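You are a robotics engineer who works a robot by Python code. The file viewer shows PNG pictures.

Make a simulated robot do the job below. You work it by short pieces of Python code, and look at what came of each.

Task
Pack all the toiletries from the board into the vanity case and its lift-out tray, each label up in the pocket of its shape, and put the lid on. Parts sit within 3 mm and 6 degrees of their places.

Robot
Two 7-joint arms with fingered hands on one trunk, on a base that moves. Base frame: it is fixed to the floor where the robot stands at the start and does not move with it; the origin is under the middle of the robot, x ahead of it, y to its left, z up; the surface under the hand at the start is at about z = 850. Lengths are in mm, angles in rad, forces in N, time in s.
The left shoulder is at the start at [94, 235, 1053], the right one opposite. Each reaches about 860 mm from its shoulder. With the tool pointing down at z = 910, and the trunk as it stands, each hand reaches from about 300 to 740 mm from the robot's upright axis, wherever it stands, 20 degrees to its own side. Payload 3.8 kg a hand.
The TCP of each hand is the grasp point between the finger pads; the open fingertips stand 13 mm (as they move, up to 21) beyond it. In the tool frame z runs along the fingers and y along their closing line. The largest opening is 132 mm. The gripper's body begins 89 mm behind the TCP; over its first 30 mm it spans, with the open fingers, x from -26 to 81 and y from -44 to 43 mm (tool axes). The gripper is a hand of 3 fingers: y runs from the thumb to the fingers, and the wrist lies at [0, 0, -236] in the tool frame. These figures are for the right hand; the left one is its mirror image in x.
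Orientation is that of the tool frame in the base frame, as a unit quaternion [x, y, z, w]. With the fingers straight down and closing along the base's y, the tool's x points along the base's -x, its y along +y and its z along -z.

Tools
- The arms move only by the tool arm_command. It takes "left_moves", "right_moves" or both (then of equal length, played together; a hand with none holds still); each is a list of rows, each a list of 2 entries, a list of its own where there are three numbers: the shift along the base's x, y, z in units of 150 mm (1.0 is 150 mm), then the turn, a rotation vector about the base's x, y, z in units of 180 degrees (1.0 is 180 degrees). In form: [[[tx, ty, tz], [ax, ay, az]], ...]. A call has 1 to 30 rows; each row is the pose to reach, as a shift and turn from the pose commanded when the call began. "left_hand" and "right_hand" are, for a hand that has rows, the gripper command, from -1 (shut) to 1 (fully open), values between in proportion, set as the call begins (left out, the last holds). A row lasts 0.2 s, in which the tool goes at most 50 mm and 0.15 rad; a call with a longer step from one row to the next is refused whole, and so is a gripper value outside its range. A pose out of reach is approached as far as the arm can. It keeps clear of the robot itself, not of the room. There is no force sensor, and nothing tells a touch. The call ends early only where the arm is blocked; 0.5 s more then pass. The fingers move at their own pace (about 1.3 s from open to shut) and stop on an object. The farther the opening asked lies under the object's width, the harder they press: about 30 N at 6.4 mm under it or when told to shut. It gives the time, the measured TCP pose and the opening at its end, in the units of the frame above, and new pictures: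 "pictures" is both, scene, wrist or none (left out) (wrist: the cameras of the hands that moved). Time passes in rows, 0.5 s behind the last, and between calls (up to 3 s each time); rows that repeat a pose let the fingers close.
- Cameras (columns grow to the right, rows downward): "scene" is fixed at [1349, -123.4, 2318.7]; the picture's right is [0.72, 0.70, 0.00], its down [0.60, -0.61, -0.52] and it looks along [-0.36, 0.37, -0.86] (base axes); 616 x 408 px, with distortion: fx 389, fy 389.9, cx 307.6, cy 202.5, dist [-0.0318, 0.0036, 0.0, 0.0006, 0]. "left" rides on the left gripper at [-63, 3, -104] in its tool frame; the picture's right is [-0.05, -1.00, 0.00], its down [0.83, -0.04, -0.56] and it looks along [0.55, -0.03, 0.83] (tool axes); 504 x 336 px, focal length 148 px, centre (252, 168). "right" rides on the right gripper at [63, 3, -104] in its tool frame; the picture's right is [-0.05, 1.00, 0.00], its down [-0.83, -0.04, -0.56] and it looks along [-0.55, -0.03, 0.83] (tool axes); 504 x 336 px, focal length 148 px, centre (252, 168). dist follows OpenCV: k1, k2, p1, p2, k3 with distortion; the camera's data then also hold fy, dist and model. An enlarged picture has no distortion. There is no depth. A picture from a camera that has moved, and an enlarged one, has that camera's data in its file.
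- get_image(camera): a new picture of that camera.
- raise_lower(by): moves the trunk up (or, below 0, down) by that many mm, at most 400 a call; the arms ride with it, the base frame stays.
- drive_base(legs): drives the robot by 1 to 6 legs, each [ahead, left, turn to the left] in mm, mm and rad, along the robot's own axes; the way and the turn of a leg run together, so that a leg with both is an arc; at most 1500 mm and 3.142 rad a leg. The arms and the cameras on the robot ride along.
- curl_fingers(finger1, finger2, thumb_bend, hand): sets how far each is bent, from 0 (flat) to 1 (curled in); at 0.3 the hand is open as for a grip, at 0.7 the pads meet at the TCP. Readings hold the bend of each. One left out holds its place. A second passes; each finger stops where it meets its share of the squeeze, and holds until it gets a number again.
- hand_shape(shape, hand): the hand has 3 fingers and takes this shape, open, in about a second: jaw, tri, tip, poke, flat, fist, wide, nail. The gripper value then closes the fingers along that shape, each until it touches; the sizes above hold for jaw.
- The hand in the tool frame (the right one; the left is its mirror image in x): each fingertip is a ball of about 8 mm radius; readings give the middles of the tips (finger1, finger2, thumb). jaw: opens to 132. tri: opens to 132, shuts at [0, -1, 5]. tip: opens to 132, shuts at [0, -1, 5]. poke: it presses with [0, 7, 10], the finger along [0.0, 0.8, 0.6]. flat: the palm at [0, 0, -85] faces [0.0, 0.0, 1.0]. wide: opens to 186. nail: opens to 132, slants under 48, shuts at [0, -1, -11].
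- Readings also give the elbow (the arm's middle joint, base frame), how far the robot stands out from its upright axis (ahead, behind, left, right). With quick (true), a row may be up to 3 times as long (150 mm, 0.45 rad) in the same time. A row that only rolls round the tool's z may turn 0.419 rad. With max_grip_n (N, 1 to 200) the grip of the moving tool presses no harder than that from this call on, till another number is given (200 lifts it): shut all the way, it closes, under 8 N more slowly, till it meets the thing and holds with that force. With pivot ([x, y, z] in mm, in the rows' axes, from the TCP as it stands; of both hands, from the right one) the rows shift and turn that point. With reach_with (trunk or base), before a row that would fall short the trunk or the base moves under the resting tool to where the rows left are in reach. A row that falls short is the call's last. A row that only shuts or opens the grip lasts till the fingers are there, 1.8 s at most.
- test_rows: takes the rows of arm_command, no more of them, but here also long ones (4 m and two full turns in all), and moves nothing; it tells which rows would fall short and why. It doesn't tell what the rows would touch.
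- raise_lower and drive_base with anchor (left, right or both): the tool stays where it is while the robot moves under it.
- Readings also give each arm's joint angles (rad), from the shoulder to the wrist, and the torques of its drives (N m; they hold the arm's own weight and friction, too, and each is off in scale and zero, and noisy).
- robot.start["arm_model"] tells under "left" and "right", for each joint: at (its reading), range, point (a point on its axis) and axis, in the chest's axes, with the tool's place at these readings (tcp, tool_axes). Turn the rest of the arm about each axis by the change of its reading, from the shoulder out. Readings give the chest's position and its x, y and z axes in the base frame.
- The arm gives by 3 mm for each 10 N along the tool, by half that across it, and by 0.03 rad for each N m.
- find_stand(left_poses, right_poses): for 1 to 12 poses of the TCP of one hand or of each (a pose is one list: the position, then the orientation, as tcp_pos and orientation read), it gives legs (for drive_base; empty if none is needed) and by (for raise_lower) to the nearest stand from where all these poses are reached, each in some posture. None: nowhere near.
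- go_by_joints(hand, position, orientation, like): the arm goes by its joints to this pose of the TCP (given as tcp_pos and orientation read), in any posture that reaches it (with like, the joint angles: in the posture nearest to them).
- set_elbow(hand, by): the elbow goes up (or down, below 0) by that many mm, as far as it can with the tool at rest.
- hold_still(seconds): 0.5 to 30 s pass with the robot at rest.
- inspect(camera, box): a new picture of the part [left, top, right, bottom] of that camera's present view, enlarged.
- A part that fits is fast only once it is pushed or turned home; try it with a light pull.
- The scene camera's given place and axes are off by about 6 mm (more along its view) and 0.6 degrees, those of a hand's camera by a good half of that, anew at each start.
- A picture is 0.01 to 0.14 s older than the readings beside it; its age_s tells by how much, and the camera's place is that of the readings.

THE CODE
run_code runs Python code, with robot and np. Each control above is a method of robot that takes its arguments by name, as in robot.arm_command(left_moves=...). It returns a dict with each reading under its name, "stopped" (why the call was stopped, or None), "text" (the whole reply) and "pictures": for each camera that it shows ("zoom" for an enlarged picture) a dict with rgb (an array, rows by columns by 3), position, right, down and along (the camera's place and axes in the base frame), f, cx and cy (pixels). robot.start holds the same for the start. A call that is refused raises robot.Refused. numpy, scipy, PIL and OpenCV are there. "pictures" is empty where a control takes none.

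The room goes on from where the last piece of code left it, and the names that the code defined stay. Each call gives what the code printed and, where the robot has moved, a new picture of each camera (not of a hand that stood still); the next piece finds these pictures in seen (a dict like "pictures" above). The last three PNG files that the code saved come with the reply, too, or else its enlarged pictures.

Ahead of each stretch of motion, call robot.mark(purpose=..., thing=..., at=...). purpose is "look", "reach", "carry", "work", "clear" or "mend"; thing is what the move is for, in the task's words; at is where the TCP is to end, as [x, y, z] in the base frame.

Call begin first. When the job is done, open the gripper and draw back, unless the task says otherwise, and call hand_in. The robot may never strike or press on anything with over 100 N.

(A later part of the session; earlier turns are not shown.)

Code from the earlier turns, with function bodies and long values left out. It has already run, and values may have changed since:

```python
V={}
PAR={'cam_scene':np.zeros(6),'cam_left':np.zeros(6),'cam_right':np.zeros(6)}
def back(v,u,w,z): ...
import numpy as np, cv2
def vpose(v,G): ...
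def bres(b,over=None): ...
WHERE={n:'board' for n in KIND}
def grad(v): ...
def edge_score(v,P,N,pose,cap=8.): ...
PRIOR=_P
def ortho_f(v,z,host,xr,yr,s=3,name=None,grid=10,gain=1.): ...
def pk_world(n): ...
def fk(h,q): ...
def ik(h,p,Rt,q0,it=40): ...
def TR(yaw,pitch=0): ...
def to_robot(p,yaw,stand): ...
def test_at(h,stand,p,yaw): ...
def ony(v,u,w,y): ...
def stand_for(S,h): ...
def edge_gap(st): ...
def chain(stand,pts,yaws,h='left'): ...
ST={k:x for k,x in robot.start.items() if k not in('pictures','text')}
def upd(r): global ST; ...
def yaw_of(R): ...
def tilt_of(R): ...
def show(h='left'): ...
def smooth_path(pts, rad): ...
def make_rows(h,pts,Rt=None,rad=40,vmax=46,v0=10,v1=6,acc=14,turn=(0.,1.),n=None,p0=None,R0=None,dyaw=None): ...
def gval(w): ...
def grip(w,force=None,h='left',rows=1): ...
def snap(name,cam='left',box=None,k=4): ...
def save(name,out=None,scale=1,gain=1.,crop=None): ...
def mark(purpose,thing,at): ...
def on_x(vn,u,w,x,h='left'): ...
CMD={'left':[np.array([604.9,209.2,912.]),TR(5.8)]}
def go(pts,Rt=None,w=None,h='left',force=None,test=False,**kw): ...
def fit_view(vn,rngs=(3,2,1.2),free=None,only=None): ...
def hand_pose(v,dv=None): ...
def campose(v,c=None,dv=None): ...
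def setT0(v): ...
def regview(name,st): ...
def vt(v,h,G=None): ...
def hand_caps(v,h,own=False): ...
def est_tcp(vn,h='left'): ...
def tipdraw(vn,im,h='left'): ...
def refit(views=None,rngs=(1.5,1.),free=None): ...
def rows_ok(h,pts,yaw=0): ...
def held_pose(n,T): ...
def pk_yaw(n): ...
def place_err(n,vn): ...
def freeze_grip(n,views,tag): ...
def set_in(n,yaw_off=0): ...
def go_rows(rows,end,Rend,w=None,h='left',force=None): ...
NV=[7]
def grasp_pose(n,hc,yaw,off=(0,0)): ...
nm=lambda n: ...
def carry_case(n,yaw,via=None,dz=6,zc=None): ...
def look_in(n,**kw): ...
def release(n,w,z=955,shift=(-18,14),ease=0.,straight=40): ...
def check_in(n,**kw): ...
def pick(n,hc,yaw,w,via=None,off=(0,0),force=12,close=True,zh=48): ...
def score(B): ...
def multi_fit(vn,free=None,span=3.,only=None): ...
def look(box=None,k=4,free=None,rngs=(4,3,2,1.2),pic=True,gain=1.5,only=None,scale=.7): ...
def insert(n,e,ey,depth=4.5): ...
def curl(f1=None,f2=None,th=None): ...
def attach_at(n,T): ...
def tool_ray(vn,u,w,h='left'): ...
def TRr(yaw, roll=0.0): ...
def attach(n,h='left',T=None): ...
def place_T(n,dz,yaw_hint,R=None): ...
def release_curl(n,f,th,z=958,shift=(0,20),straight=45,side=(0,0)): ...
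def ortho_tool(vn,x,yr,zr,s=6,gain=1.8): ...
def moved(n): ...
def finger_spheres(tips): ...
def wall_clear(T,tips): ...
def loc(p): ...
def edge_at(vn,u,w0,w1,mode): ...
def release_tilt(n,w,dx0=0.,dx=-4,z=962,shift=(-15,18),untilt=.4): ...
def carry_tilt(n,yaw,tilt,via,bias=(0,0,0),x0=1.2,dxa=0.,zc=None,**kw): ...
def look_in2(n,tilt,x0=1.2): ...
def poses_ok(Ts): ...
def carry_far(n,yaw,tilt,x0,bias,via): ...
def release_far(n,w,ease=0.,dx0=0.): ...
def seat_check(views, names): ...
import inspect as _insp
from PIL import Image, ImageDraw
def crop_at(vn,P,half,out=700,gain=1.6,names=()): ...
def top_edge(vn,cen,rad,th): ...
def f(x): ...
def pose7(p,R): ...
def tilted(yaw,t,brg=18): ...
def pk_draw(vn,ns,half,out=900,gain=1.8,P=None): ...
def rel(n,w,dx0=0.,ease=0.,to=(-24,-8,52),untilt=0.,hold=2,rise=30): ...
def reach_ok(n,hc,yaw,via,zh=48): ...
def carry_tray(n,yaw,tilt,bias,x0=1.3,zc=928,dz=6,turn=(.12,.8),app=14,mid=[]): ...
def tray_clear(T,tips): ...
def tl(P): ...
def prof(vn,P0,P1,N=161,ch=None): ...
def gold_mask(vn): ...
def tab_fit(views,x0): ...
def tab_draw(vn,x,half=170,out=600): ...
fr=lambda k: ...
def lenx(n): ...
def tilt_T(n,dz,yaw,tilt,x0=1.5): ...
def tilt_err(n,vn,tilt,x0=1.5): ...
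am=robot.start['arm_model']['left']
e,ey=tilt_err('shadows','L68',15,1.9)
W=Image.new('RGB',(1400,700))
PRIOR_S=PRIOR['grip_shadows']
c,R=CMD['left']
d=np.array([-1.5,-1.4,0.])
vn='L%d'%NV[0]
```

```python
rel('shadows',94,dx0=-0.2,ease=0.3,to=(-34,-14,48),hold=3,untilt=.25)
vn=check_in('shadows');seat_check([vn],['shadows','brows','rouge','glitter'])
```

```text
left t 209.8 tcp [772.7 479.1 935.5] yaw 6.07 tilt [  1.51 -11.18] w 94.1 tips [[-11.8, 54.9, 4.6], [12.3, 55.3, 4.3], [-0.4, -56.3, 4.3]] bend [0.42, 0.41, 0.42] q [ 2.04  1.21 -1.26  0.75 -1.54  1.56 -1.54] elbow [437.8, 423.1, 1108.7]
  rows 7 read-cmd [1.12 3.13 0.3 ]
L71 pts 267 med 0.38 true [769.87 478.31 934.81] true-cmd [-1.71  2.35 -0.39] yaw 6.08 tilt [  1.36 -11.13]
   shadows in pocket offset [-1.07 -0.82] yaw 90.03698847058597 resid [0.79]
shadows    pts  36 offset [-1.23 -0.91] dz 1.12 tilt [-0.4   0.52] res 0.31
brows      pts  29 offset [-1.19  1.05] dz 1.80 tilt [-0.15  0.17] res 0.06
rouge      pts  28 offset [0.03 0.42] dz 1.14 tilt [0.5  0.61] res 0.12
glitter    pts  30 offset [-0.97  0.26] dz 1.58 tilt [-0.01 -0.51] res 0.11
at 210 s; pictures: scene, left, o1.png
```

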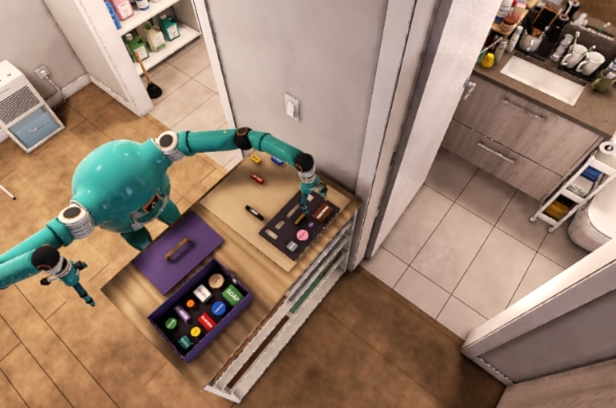

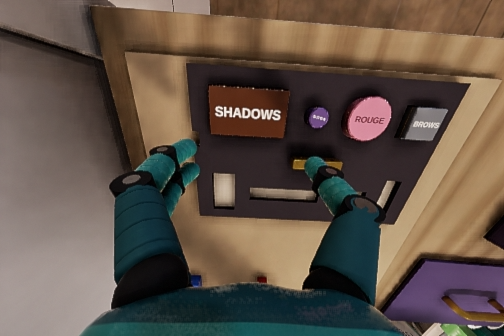

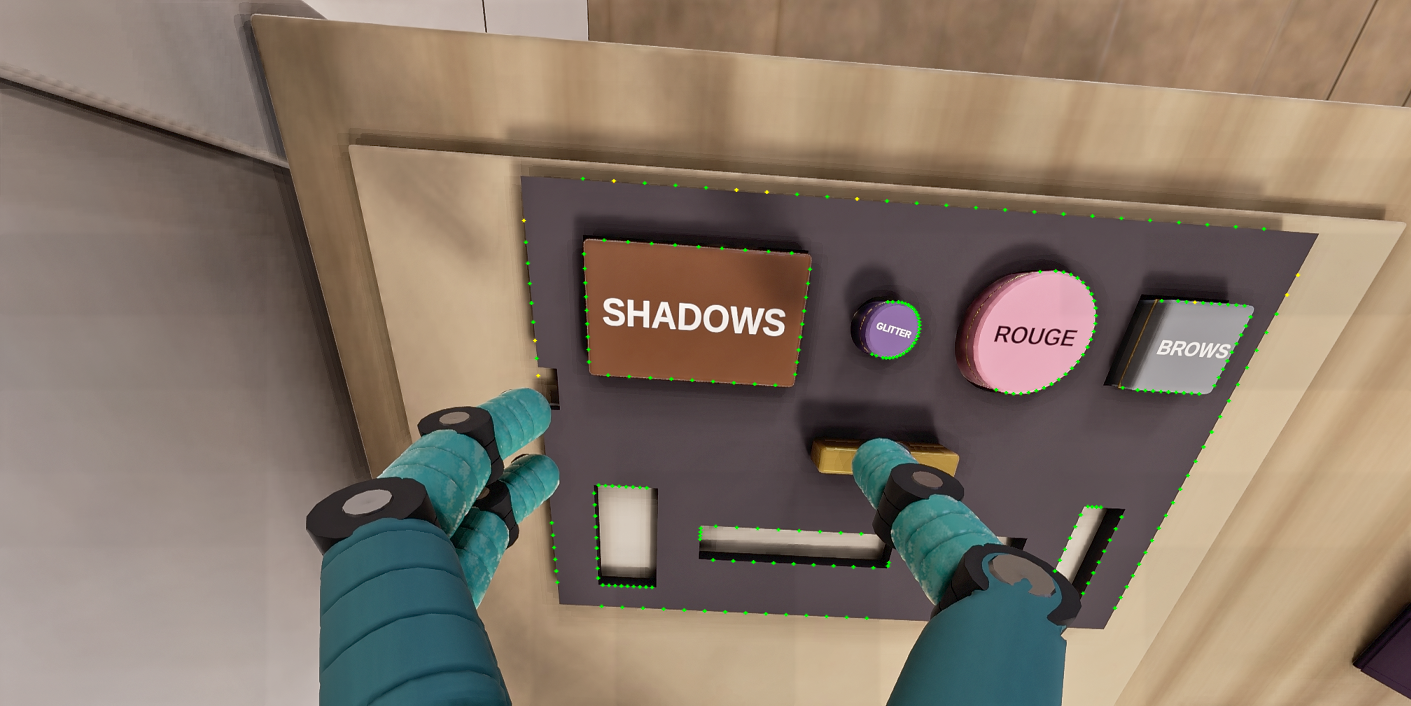

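```python
PB=np.array([-0.8,-0.9,0.5])
assert reach_ok('lenses',17.0,5.8,[],zh=50)
pick('lenses',17.0,5.8,52,via=[],force=13,zh=50)
```

```text
every row is in reach
left t 212.3 tcp [461.2 548.3 877.3] yaw 5.96 tilt [ 0.35 -0.1 ] w 52.3 tips [[-11.9, 34.6, 5.2], [12.3, 33.7, 5.1], [0.5, -35.5, 3.8]] bend [0.55, 0.54, 0.54] q [ 1.77  2.14 -1.41  1.79 -1.26  1.41 -1.5 ] elbow [167.5, 508.9, 1151.9]
  rows 11 read-cmd [0.38 2.31 0.29]
left t 214.1 tcp [461.  548.4 877.5] yaw 5.96 tilt [ 0.46 -0.09] w 26.0 tips [[-11.4, 19.2, 5.0], [11.7, 18.6, 5.3], [-0.1, -21.6, 2.1]] bend [0.63, 0.63, 0.61] q [ 1.77  2.14 -1.41  1.79 -1.26  1.41 -1.5 ] elbow [167.5, 508.9, 1151.9]
attach lenses [-0.47 -1.35 22.69  0.    0.    0.  ]
L72 pts 109 med 0.31 true [462.65 546.54 877.47] true-cmd [1.83 0.55 0.46] yaw 6.03 tilt [ 0.47 -0.05]
  grip [ 1.25 -1.14 22.32 -1.03  0.48 -0.65]
at 214 s; pictures: scene, left, o1.png
```

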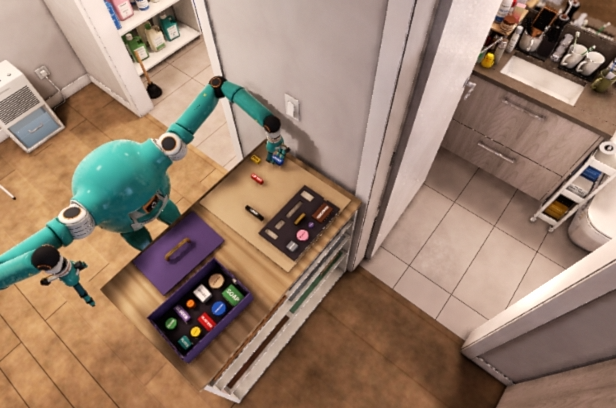

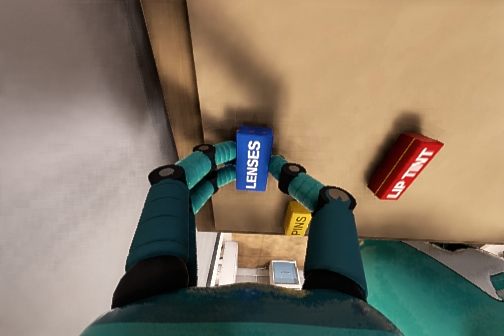

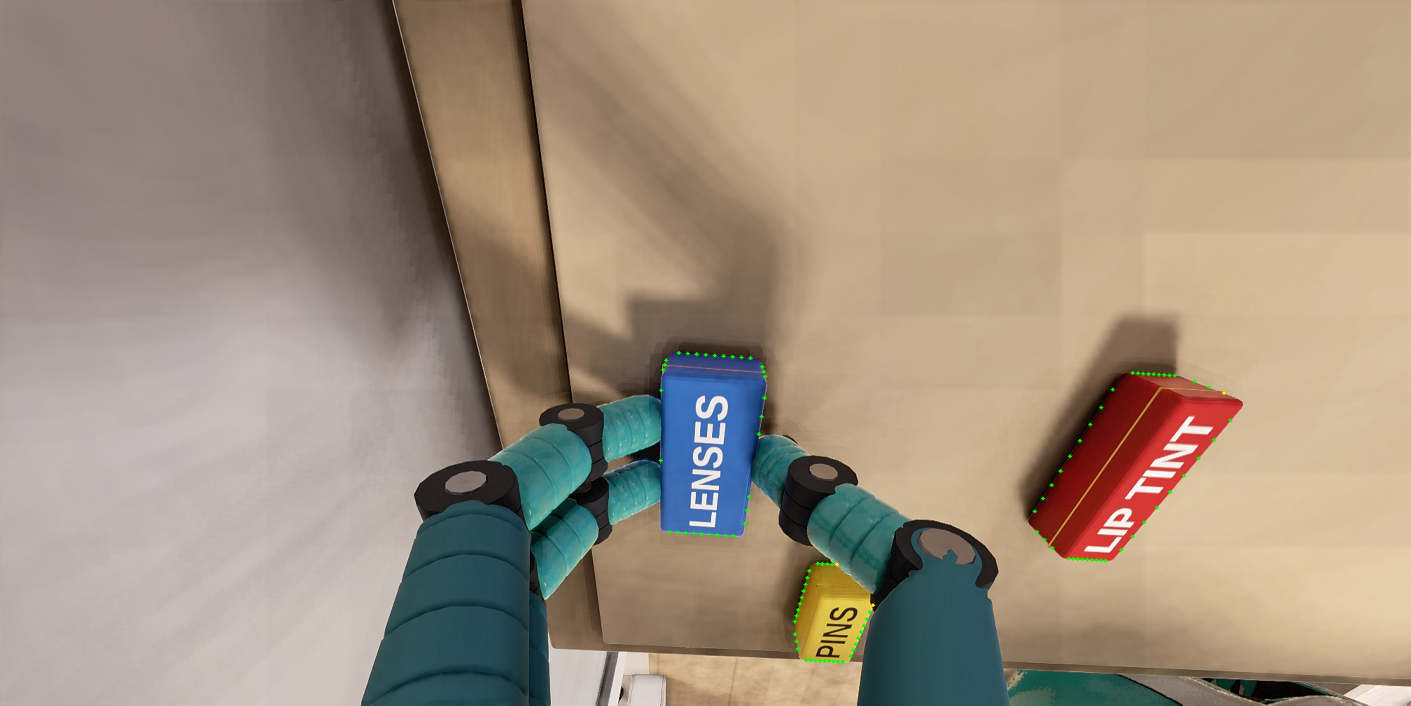

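```python
carry_tray('lenses',6,0,np.array([0.8,-1.0,0.3]),zc=912,dz=5.5)
PRIOR['grip_lenses']=(PRIOR['grip_lenses'][0],[1.,1.5,.5,1,1,1.5])
vn=look();e,ey=place_err('lenses',vn);print('finger over tray',tray_clear(est_tcp(vn),ST['left_fingertips']))
```

```text
every row is in reach
left t 216.6 tcp [699.7 508.3 894.2] yaw 6.42 tilt [0.22 0.13] w 0.0 tips [[-11.4, 3.2, 4.1], [12.7, 2.2, 4.2], [-0.5, -3.0, 2.3]] bend [0.72, 0.72, 0.71] q [ 1.92  1.32 -1.26  0.86 -1.49  1.68 -1.55] elbow [410.4, 447.1, 1096.4]
  rows 10 read-cmd [ 0.15  1.48 -0.22]
L73 pts 175 med 0.40 true [699.57 506.64 893.52] true-cmd [ 0.02 -0.18 -0.9 ] yaw 6.47 tilt [0.12 0.24]
  lenses: item - pocket [2.92 0.31 4.43] yaw 0.42 tilt [0.65 0.82] grip [-1.1   0.06 22.79 -0.88  0.5  -0.24] | true-cmd [ 0.02 -0.18 -0.9 ] 0.01
finger over tray 12.6
at 217 s; pictures: scene, left, o1.png
```

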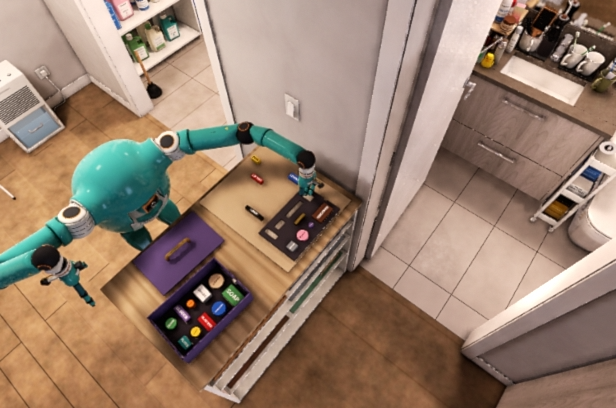

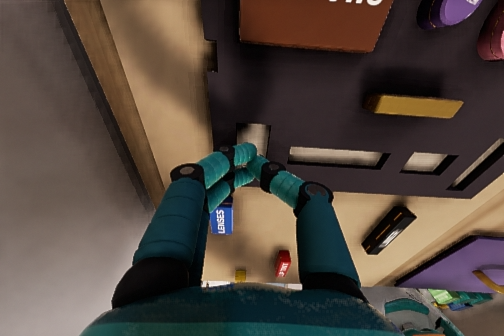

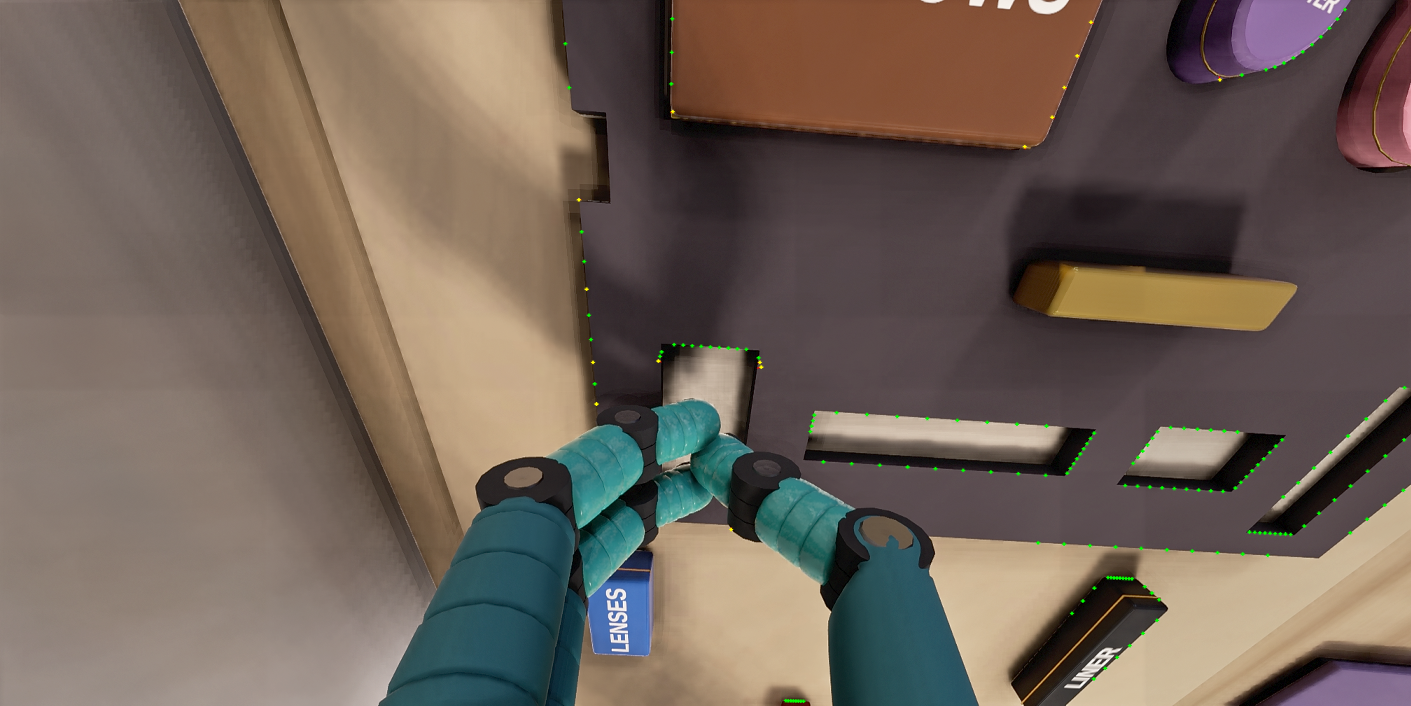

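```python
n='lenses';WHERE[n]='board';V['L73']['where']=dict(V['L73']['where']);V['L73']['where'][n]='board'
moved(n);V['L73']['alias'].pop('pose_lenses',None)
v=V['L73']
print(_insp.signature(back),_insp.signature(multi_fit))
def onplane(vn,u,w,z):
    v=V[vn];o,R=campose(v);d=R@np.array([(u-v['cx'])/v['f'],(w-v['cy'])/v['f'],1]);return o+d*(z-o[2])/d[2]
for u,w in [(652,571),(650,655),(593,654)]: print(onplane('L73',u/.7,w/.7,874))
sv=snap('S73','scene',[250,140,350,240],6);save('S73','a2',scale=1,gain=1.2)
crop_at('L73',[605,535,865],160,out=700).save('a1.png')
```

```text
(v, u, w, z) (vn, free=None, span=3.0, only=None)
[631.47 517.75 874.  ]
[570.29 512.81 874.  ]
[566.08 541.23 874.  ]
at 217 s; pictures: a2.png, a1.png
```

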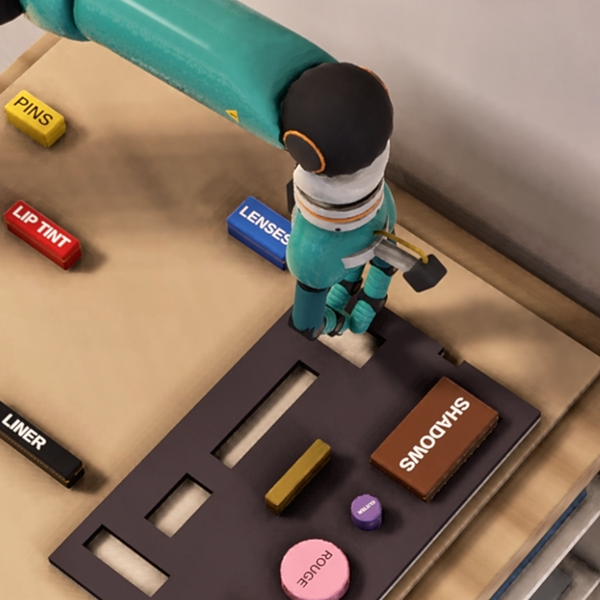

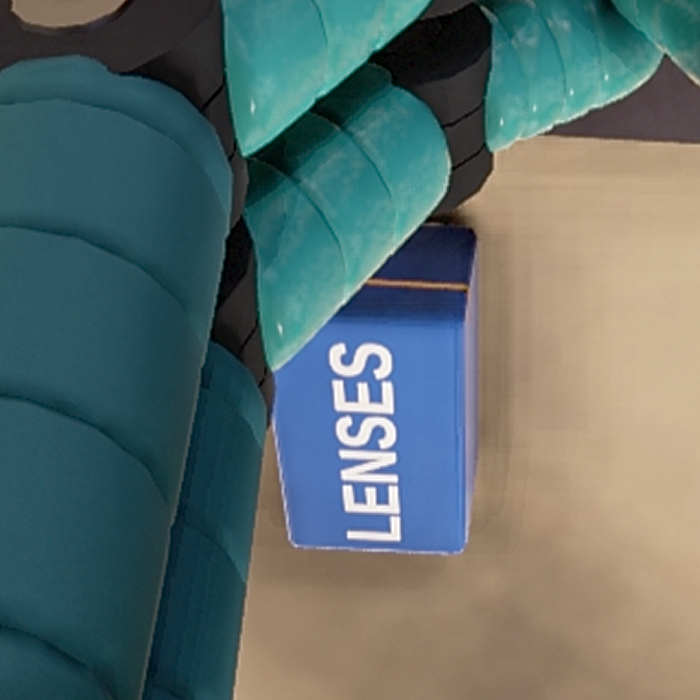

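```python
PAR['pose_lenses']=np.array([595.5,529.5,6.]);PRIOR['pose_lenses']=(PAR['pose_lenses'].copy(),[4,4,5])
B,sd=refit(['L73','S73'],(6,4,2.5,1.5,1.2),free=lambda k:k in('pose_lenses','dv_L73'))
print(PAR['pose_lenses'],[(b['vn'],len(b['obs']),np.round(np.median(np.abs(bres(b))),2)) for b in B if b.get('n')=='lenses' and b['kind']=='item'],est_tcp('L73')[0]-CMD['left'][0])
W=Image.new('RGB',(1200,600));P_=[*PAR['pose_lenses'][:2],865]
W.paste(crop_at('L73',P_,130,out=600,names=['lenses']),(0,0));W.paste(crop_at('S73',P_,70,out=600,names=['lenses']),(600,0));W.save('a1.png')
for k in ['L63','L64','L59','L54','L72','L67']: print(k,V[k]['where'] and [ (n_,np.round(est_tcp(k)[0][2]-PAR['zb'][0]-PAR['dim_'+n_][-1],1)) for n_,w_ in V[k]['where'].items() if w_=='left'],V[k]['st']['left_fingertips'])
```

```text
[594.73 529.91   5.51] [('L73', 27, np.float64(0.22)), ('S73', 23, np.float64(0.34))] [-0.06 -0.24 -0.83]
L63 [('brows', np.float64(2.8))] [[-12.2, 23.1, 4.8], [12.1, 22.8, 4.7], [-0.1, -25.8, 4.1]]
L64 [('brows', np.float64(20.8))] [[-12.2, 23.1, 4.8], [12.1, 22.8, 4.7], [0.1, -24.2, 3.7]]
L59 [('rouge', np.float64(1.3))] [[-12.3, 28.8, 5.6], [12.8, 26.9, 5.6], [-0.3, -28.0, 3.8]]
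L54 [('glitter', np.float64(2.9))] [[-12.0, 13.2, 6.0], [12.2, 16.1, 4.5], [0.0, -15.4, 4.4]]
L72 [('lenses', np.float64(3.4))] [[-11.4, 19.2, 5.0], [11.7, 18.6, 5.3], [-0.1, -21.6, 2.1]]
L67 [('shadows', np.float64(3.1))] [[-12.0, 46.0, 4.8], [12.1, 47.2, 5.2], [-0.2, -51.7, 4.2]]
at 217 s; pictures: a1.png
```

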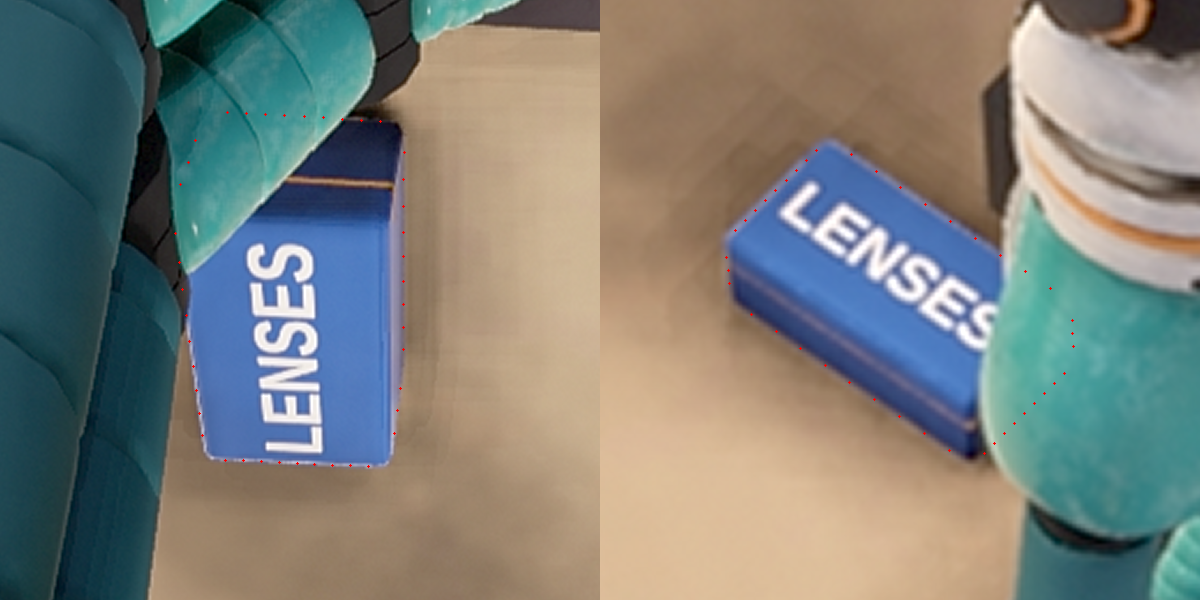

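```python
n='lenses'
for k in ['L72','L73']:
    pass
p,R=grasp_pose(n,15.6,5.6);p=p+[-0.6,-0.3,0.3];mark('mend',nm(n),p)
c=CMD['left'][0]
go([c+[-22,5,24],[p[0]+8,p[1]-2,917],p],R,w=54,rad=[20,24],turn=(0,.6),v0=12,vmax=34)
vn=look(free=lambda k:k=='pose_lenses');print(PAR['pose_lenses'],'TCP over top',est_tcp(vn)[0][2]-PAR['zb'][0]-PAR['dim_lenses'][2])
```

```text
left t 218.4 tcp [594.7 531.5 873.2] yaw 5.84 tilt [0.46 0.02] w 53.9 tips [[-11.9, 35.3, 4.7], [12.2, 35.5, 5.8], [0.1, -35.7, 3.6]] bend [0.54, 0.54, 0.54] q [ 1.8   1.72 -1.31  1.4  -1.36  1.53 -1.45] elbow [295.6, 509.6, 1118.2]
  rows 7 read-cmd [ 0.57  1.89 -2.21]
L74 pts 113 med 0.28 true [595.16 529.38 874.37] true-cmd [ 1.03 -0.23 -1.04] yaw 5.94 tilt [ 0.42 -0.03]
[594.83 530.06   5.75] TCP over top 0.3382430119145212
at 218 s; pictures: scene, left, o1.png
```

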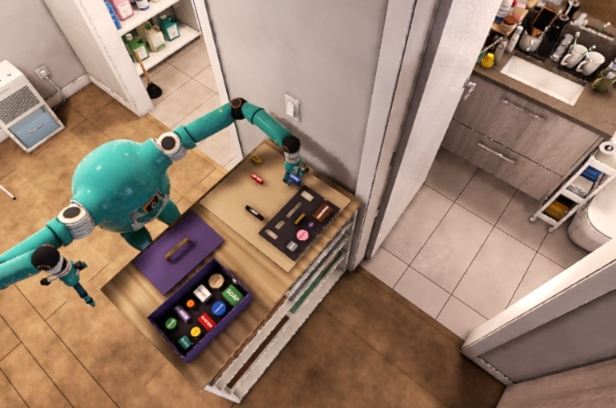

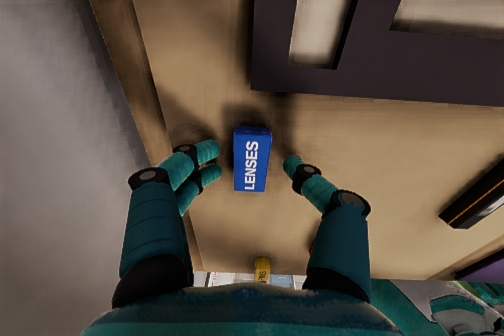

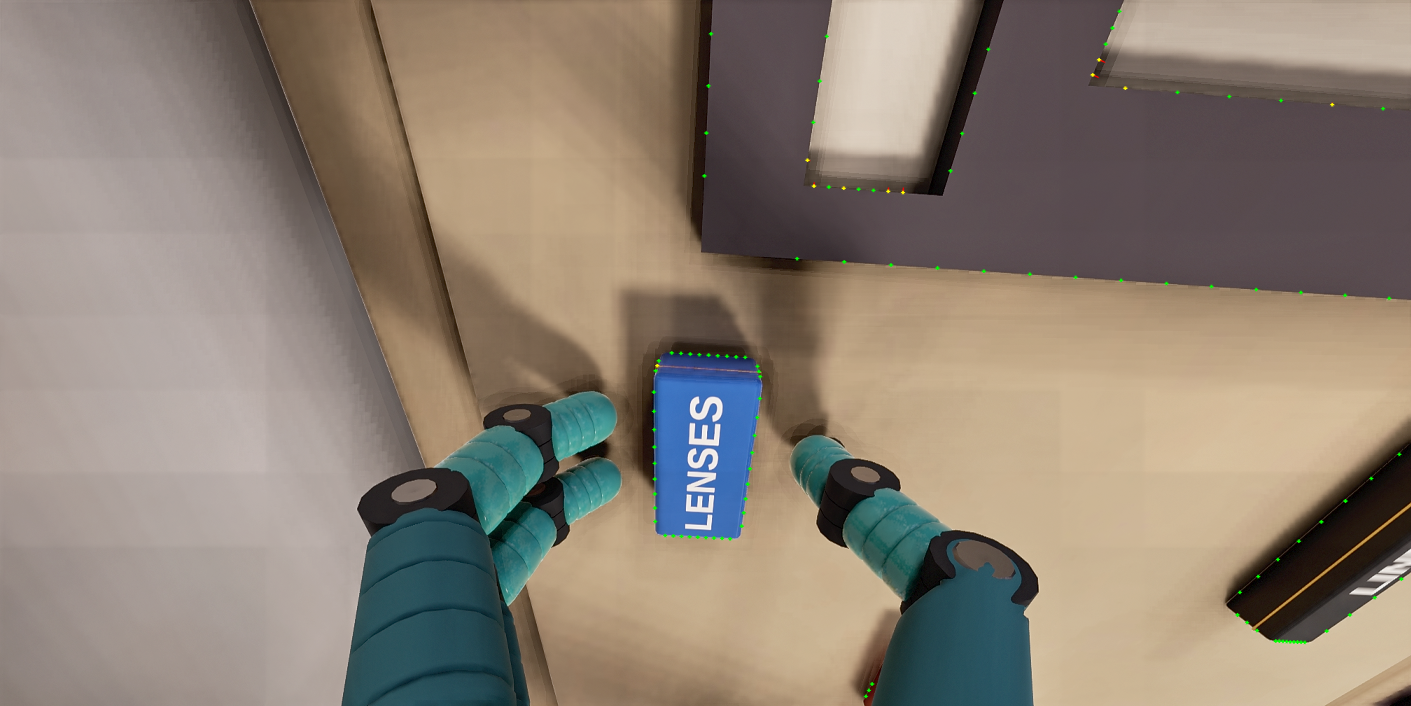

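```python
n='lenses';c,R=CMD['left'];d=np.array([0,0,.8])
r=upd(robot.arm_command(left_moves=[[list(d/150),[0,0,0]]]*5,left_hand=-1,max_grip_n=14));CMD['left']=[c+d,R];show('left')
for k in ['L72']: V[k].setdefault('alias',{})
attach(n,T=(est_tcp('L74')[0]+d,R));vn=look();print(PAR['grip_'+n],'TCP over top',est_tcp(vn)[0][2]-PAR['zb'][0]-PAR['dim_lenses'][2])
```

```text
left t 220.8 tcp [595.1 530.2 875.8] yaw 5.84 tilt [0.46 0.02] w 24.8 tips [[-12.3, 19.6, 4.7], [11.3, 19.7, 4.0], [0.0, -21.2, 4.1]] bend [0.63, 0.63, 0.62] q [ 1.8   1.72 -1.31  1.4  -1.36  1.54 -1.45] elbow [295.6, 509.6, 1118.2]
attach lenses [ 0.27 -0.78 20.36  0.    0.    0.  ]
L75 pts 101 med 0.19 true [595.4  529.64 875.1 ] true-cmd [ 1.27  0.03 -1.11] yaw 5.93 tilt [0.41 0.01]
[ 0.83 -0.35 20.08 -0.89  0.19 -0.86] TCP over top 1.0693056697285712
at 221 s; pictures: scene, left, o1.png
```

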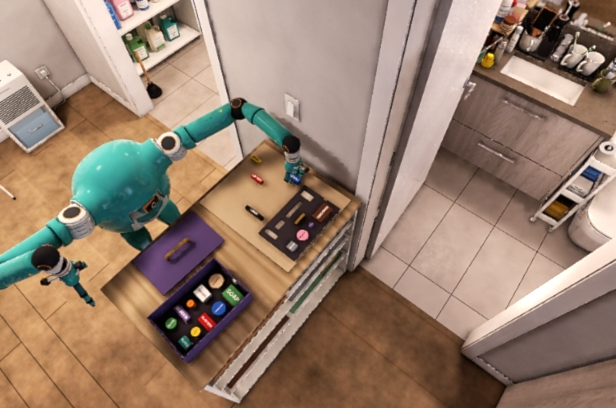

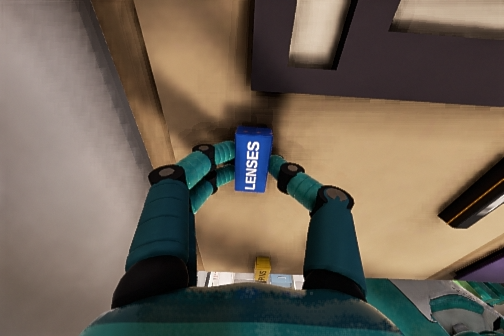

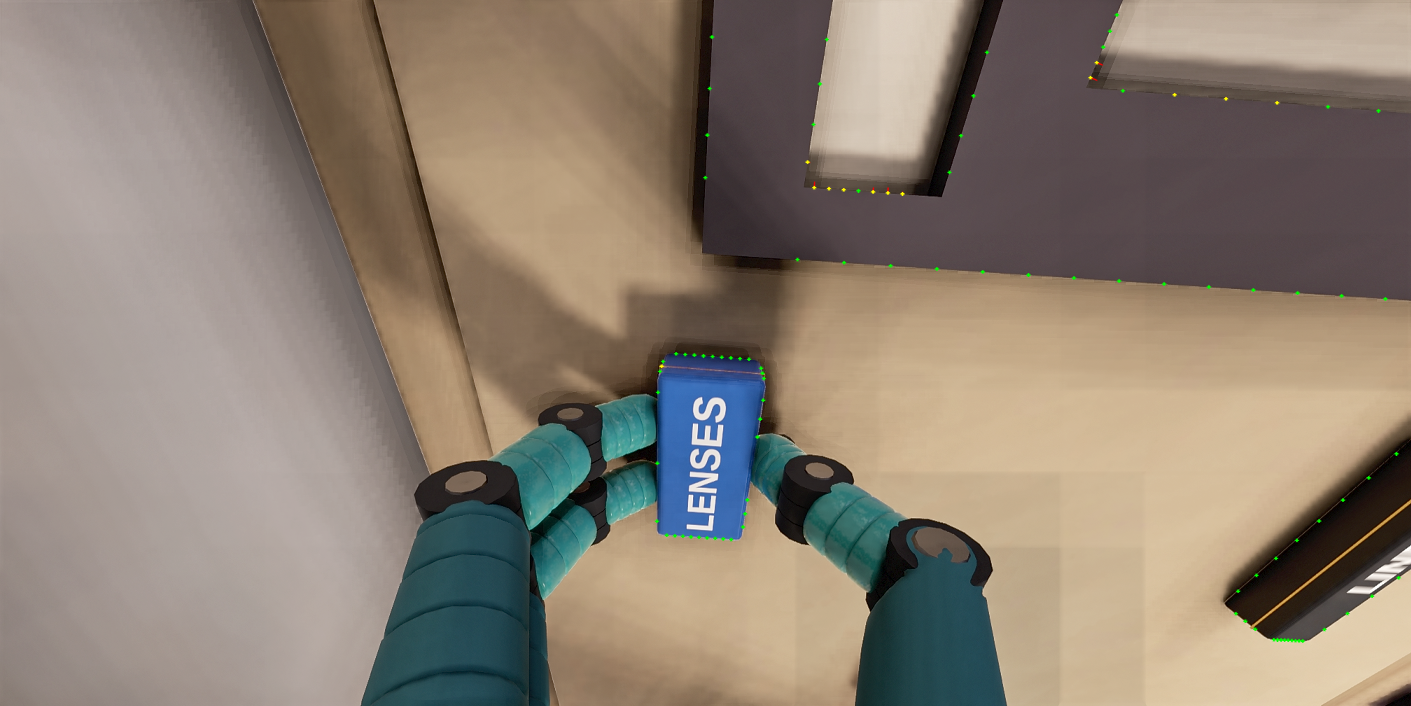

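```python
carry_tray('lenses',6,0,np.array([0.1,0.1,0.6]),zc=908,dz=5.5,app=8)
PRIOR['grip_lenses']=(PRIOR['grip_lenses'][0],[1.,1.5,.5,1,1,1.5])
vn=look();e,ey=place_err('lenses',vn);print('finger over tray',tray_clear(est_tcp(vn),ST['left_fingertips']))
```

```text
every row is in reach
left t 222.4 tcp [700.  509.1 892.2] yaw 7.00 tilt [ 0.24 -0.1 ] w 24.7 tips [[-12.3, 19.6, 4.7], [11.3, 19.7, 4.0], [0.0, -21.2, 4.1]] bend [0.63, 0.63, 0.62] q [ 1.93  1.32 -1.29  0.85 -1.47  1.66 -1.55] elbow [408.8, 448.7, 1098.1]
  rows 6 read-cmd [ 1.48  2.01 -0.28]
L76 pts 183 med 0.35 true [700.02 508.01 891.78] true-cmd [ 1.5   0.92 -0.7 ] yaw 7.03 tilt [0.03 0.17]
  lenses: item - pocket [1.72 1.01 5.48] yaw 0.36 tilt [0.43 1.  ] grip [ 0.65 -0.39 20.01 -1.    0.38 -0.86] | true-cmd [ 1.5   0.92 -0.7 ] 0.36
finger over tray 10.3
at 222 s; pictures: scene, left, o1.png
```

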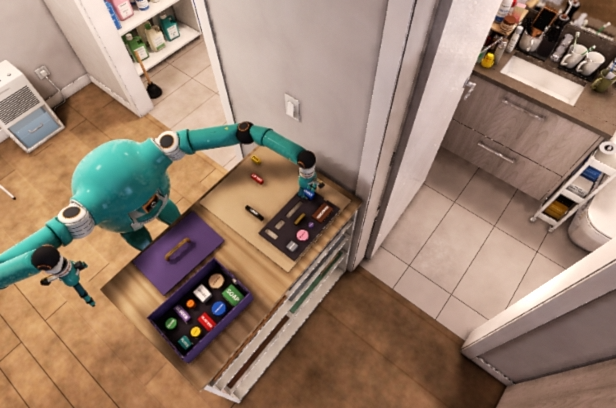

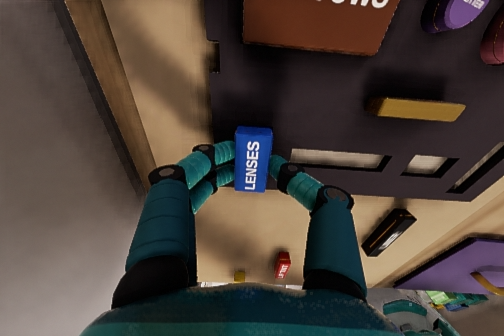

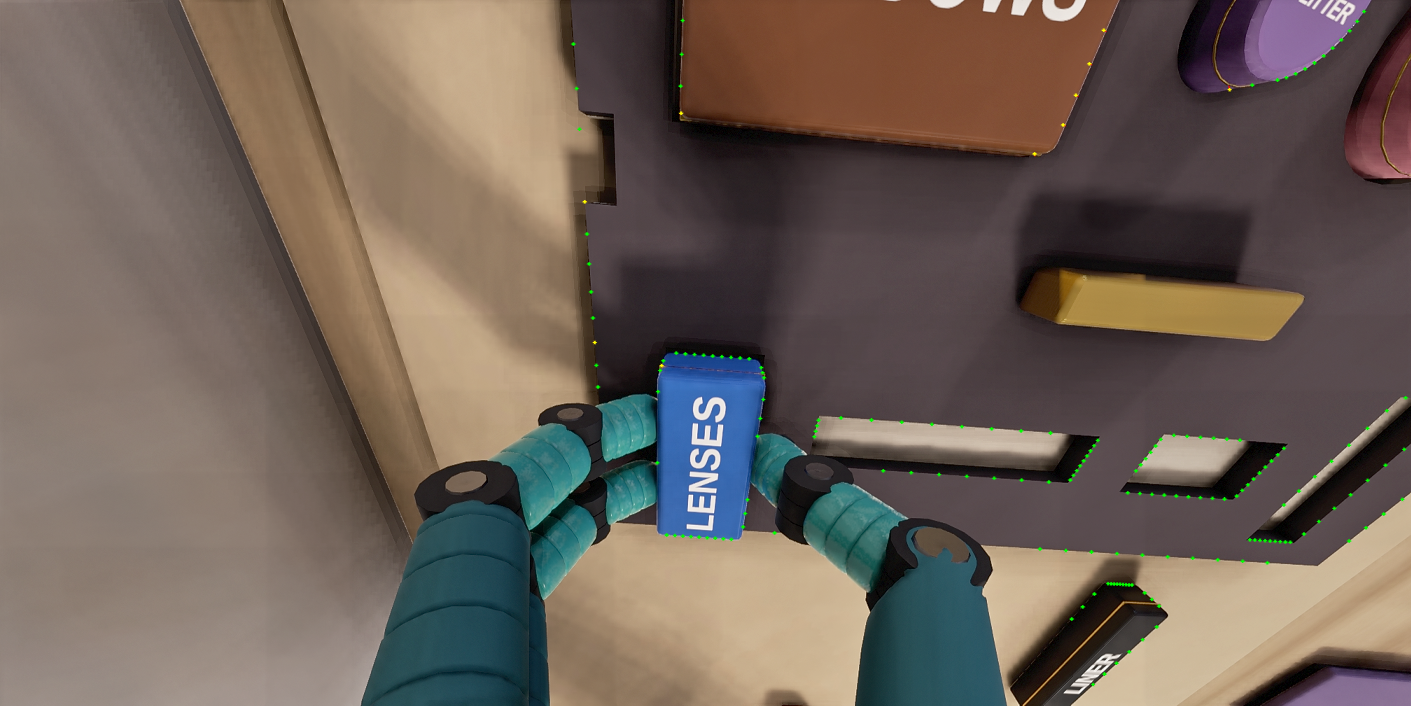

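```python
insert('lenses',e*[.8,.8,1],ey*.8,depth=2.2);e2,_=look_in('lenses');print('finger over tray',tray_clear(est_tcp('L%d'%NV[0]),ST['left_fingertips']))
```

```text
left t 223.6 tcp [698.4 507.4 884. ] yaw 6.42 tilt [0.11 0.01] w 24.8 tips [[-12.3, 19.6, 4.7], [11.3, 19.7, 4.0], [0.0, -21.2, 4.1]] bend [0.63, 0.63, 0.62] q [ 1.91  1.33 -1.29  0.9  -1.46  1.64 -1.54] elbow [403.0, 452.5, 1094.8]
  rows 4 read-cmd [ 1.26  1.12 -0.8 ]
  lenses: item - pocket [-0.12 -0.87 -1.85] yaw -0.23 tilt [-0.2   0.92] grip [ 0.8  -0.43 20.05 -1.09 -0.11 -0.83] | true-cmd [ 1.13 -0.13 -0.3 ] 0.03
finger over tray 3.1
at 224 s; pictures: scene, left, o1.png
```

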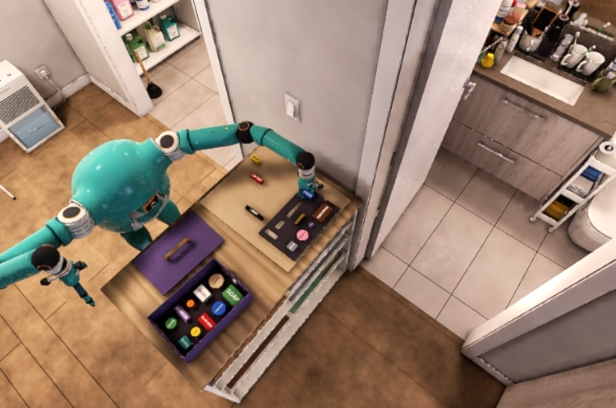

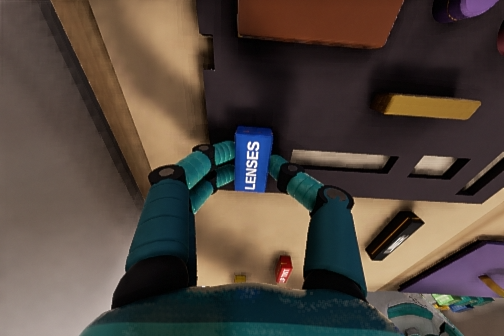

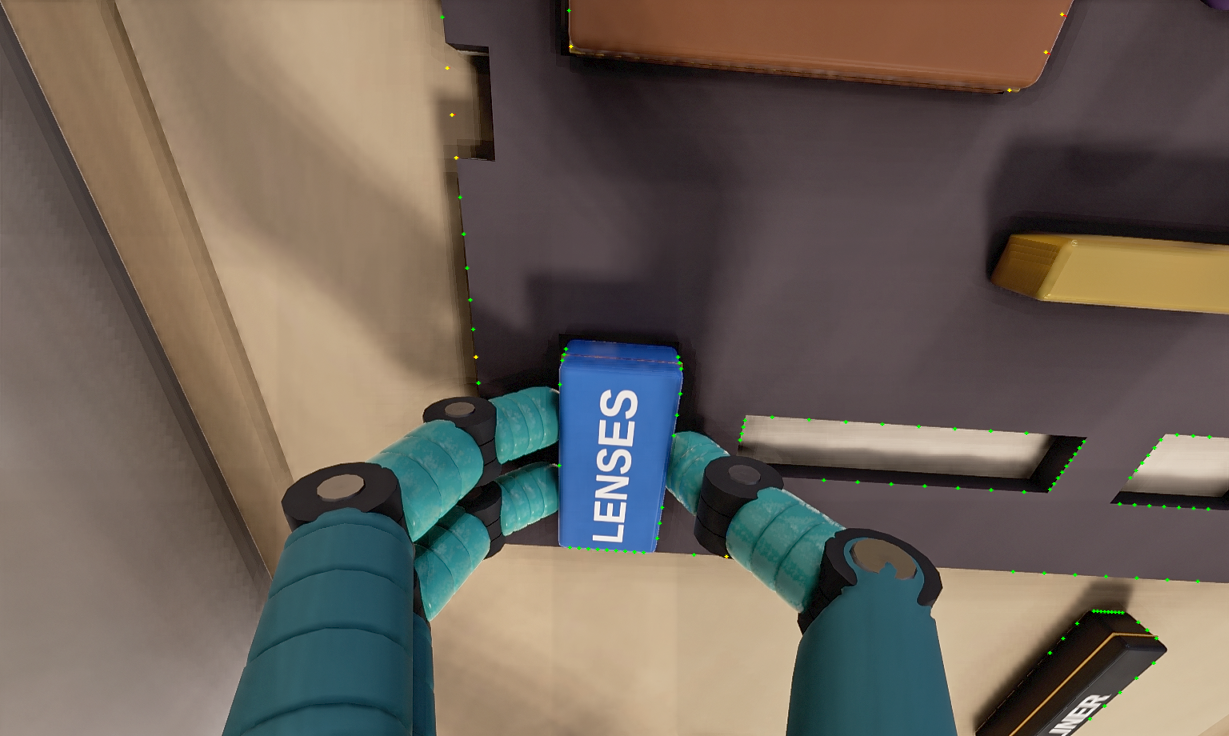

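```python
rel('lenses',42,ease=0.3,to=(-34,-20,42),hold=3,rise=26)
vn=check_in('lenses');seat_check([vn],['lenses'])
```

```text
left t 226.3 tcp [662.9 488.1 925. ] yaw 6.42 tilt [ 0.24 -0.1 ] w 41.2 tips [[-11.5, 28.6, 5.9], [12.2, 29.0, 5.1], [0.5, -30.2, 3.6]] bend [0.57, 0.58, 0.58] q [ 1.94  1.48 -1.25  1.16 -1.44  1.71 -1.4 ] elbow [365.5, 472.7, 1117.4]
  rows 7 read-cmd [-0.24  1.82 -1.8 ]
L78 pts 238 med 0.23 true [662.39 486.66 925.11] true-cmd [-0.76  0.38 -1.69] yaw 6.52 tilt [ 0.26 -0.15]
   lenses in pocket offset [-0.66  0.04] yaw -0.5870931928262898 resid [0.62]
lenses     pts  29 offset [-0.08  0.39] dz 1.15 tilt [ 1.49 -1.71] res 0.21
at 226 s; pictures: scene, left, o1.png
```

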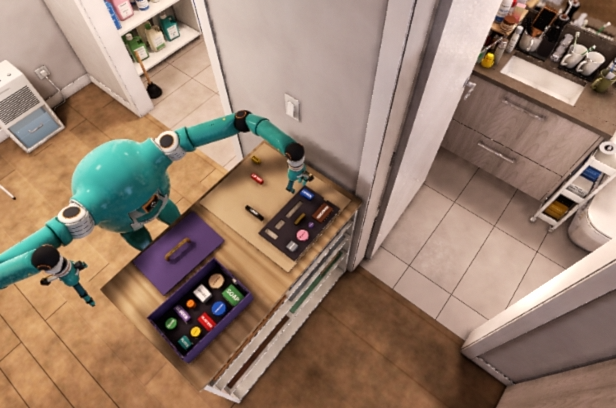

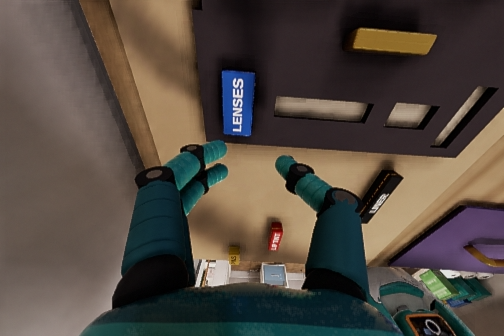

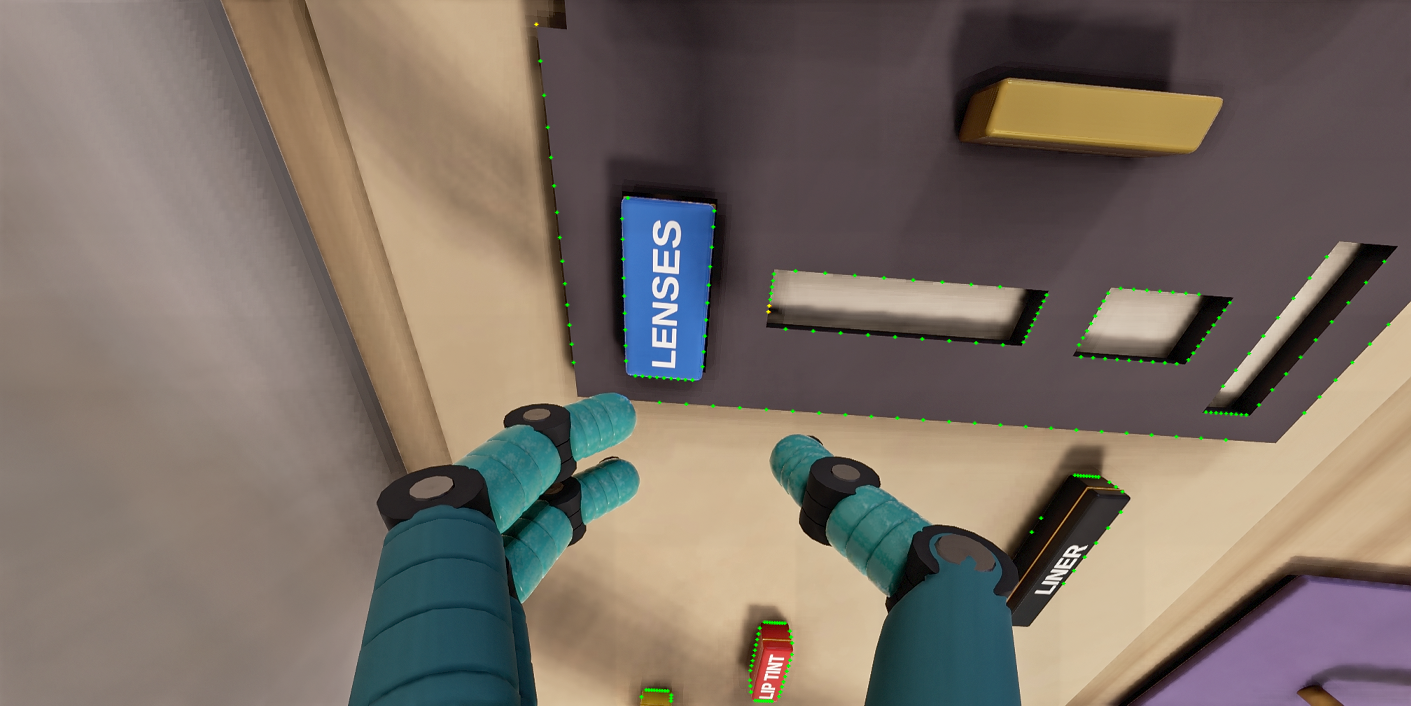

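```python
def over_top(n):
    print('TCP over top %.2f'%(est_tcp('L%d'%NV[0])[0][2]-PAR['zb'][0]-PAR['dim_'+n][-1]))
PB=np.array([-1.2,-0.6,0.2])
assert reach_ok('liptint',16.4,5.8,[],zh=46)
pick('liptint',16.4,5.8,42,via=[],force=14,zh=46);over_top('liptint')
```

```text
every row is in reach
left t 228.3 tcp [473.8 412.4 876.2] yaw 5.85 tilt [0.22 0.13] w 41.3 tips [[-11.5, 28.6, 5.9], [12.2, 29.0, 5.1], [0.5, -30.2, 3.6]] bend [0.57, 0.57, 0.58] q [ 1.87  2.04 -1.36  2.15 -1.31  1.44 -1.02] elbow [195.9, 511.6, 1145.3]
  rows 8 read-cmd [-0.53  2.19  0.09]
left t 229.8 tcp [474.  412.5 876.6] yaw 5.85 tilt [0.22 0.13] w 15.4 tips [[-12.2, 15.8, 5.6], [11.7, 15.1, 5.0], [-0.6, -15.7, 3.3]] bend [0.65, 0.65, 0.66] q [ 1.87  2.04 -1.36  2.15 -1.31  1.44 -1.02] elbow [195.9, 511.6, 1145.3]
attach liptint [-1.35 -0.12 21.79  0.    0.    0.  ]
L79 pts 57 med 0.15 true [476.   411.28 878.52] true-cmd [1.67 1.06 2.42] yaw 5.93 tilt [ 0.47 -0.09]
  grip [ 0.19  0.27 21.22 -0.64  0.5   0.1 ]
TCP over top 3.64
at 230 s; pictures: scene, left, o1.png
```

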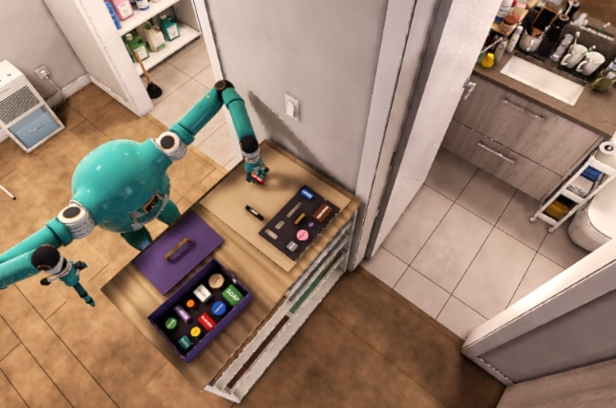

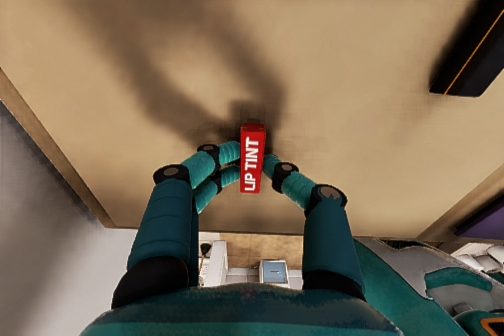

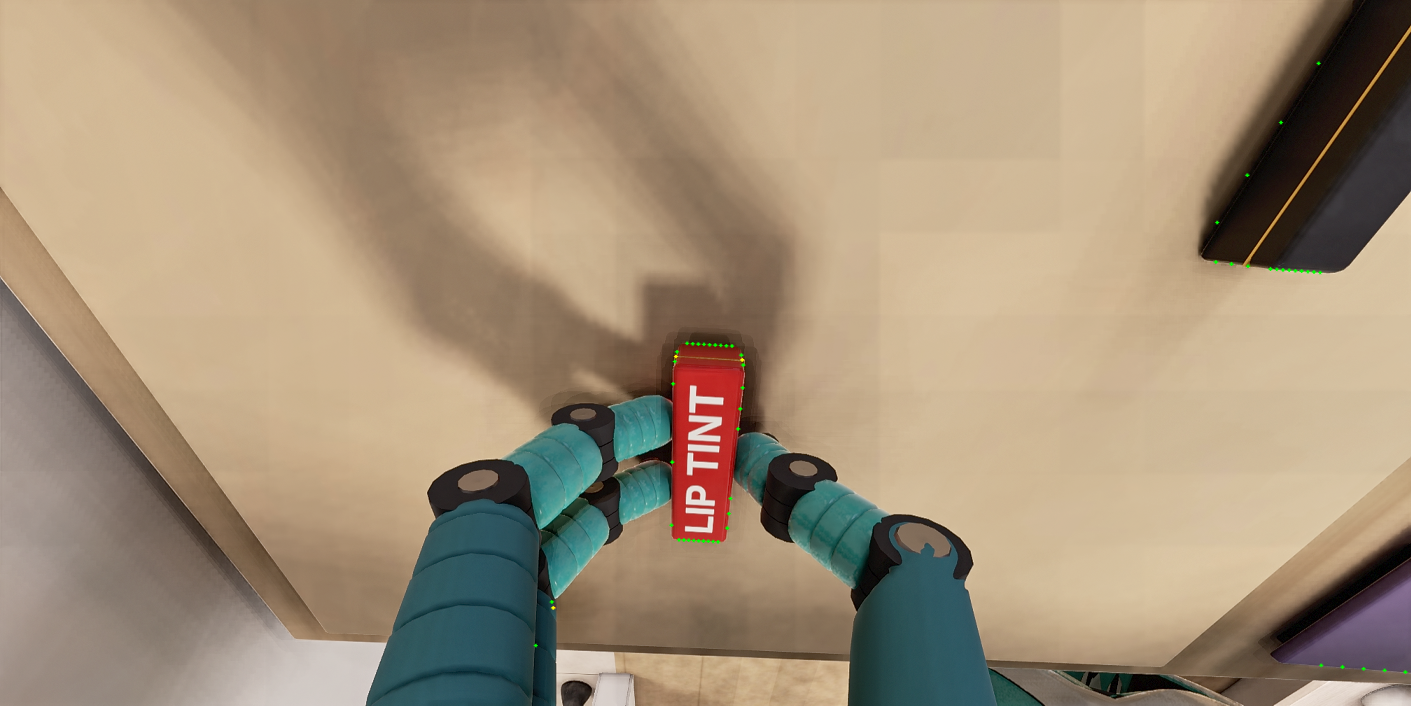

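```python
carry_tray('liptint',6,0,np.array([-0.2,-1.0,0.5]),zc=914,dz=5.5,app=10)
PRIOR['grip_liptint']=(PRIOR['grip_liptint'][0],[1.,1.5,.6,1,1,1.5])
vn=look();e,ey=place_err('liptint',vn);print('finger over tray',tray_clear(est_tcp(vn),ST['left_fingertips']))
```

```text
every row is in reach
left t 232.4 tcp [722.6 270.2 893.1] yaw 5.85 tilt [0.22 0.24] w 14.6 tips [[-12.2, 15.8, 5.6], [11.7, 15.0, 5.0], [-0.2, -15.7, 3.9]] bend [0.66, 0.66, 0.66] q [ 2.01  1.12 -1.28  1.3  -1.46  1.66 -0.92] elbow [456.4, 401.1, 1099.5]
  rows 11 read-cmd [ 0.85  0.52 -0.42]
L80 pts 153 med 0.36 true [721.79 270.86 892.34] true-cmd [ 0.04  1.18 -1.18] yaw 5.83 tilt [0.17 0.23]
  liptint: item - pocket [0.99 0.74 3.32] yaw 0.43 tilt [-0.92  0.56] grip [-1.1   0.63 22.72 -0.85 -1.07  0.4 ] | true-cmd [ 0.04  1.18 -1.18] 0.12
finger over tray 9.9
at 232 s; pictures: scene, left, o1.png
```

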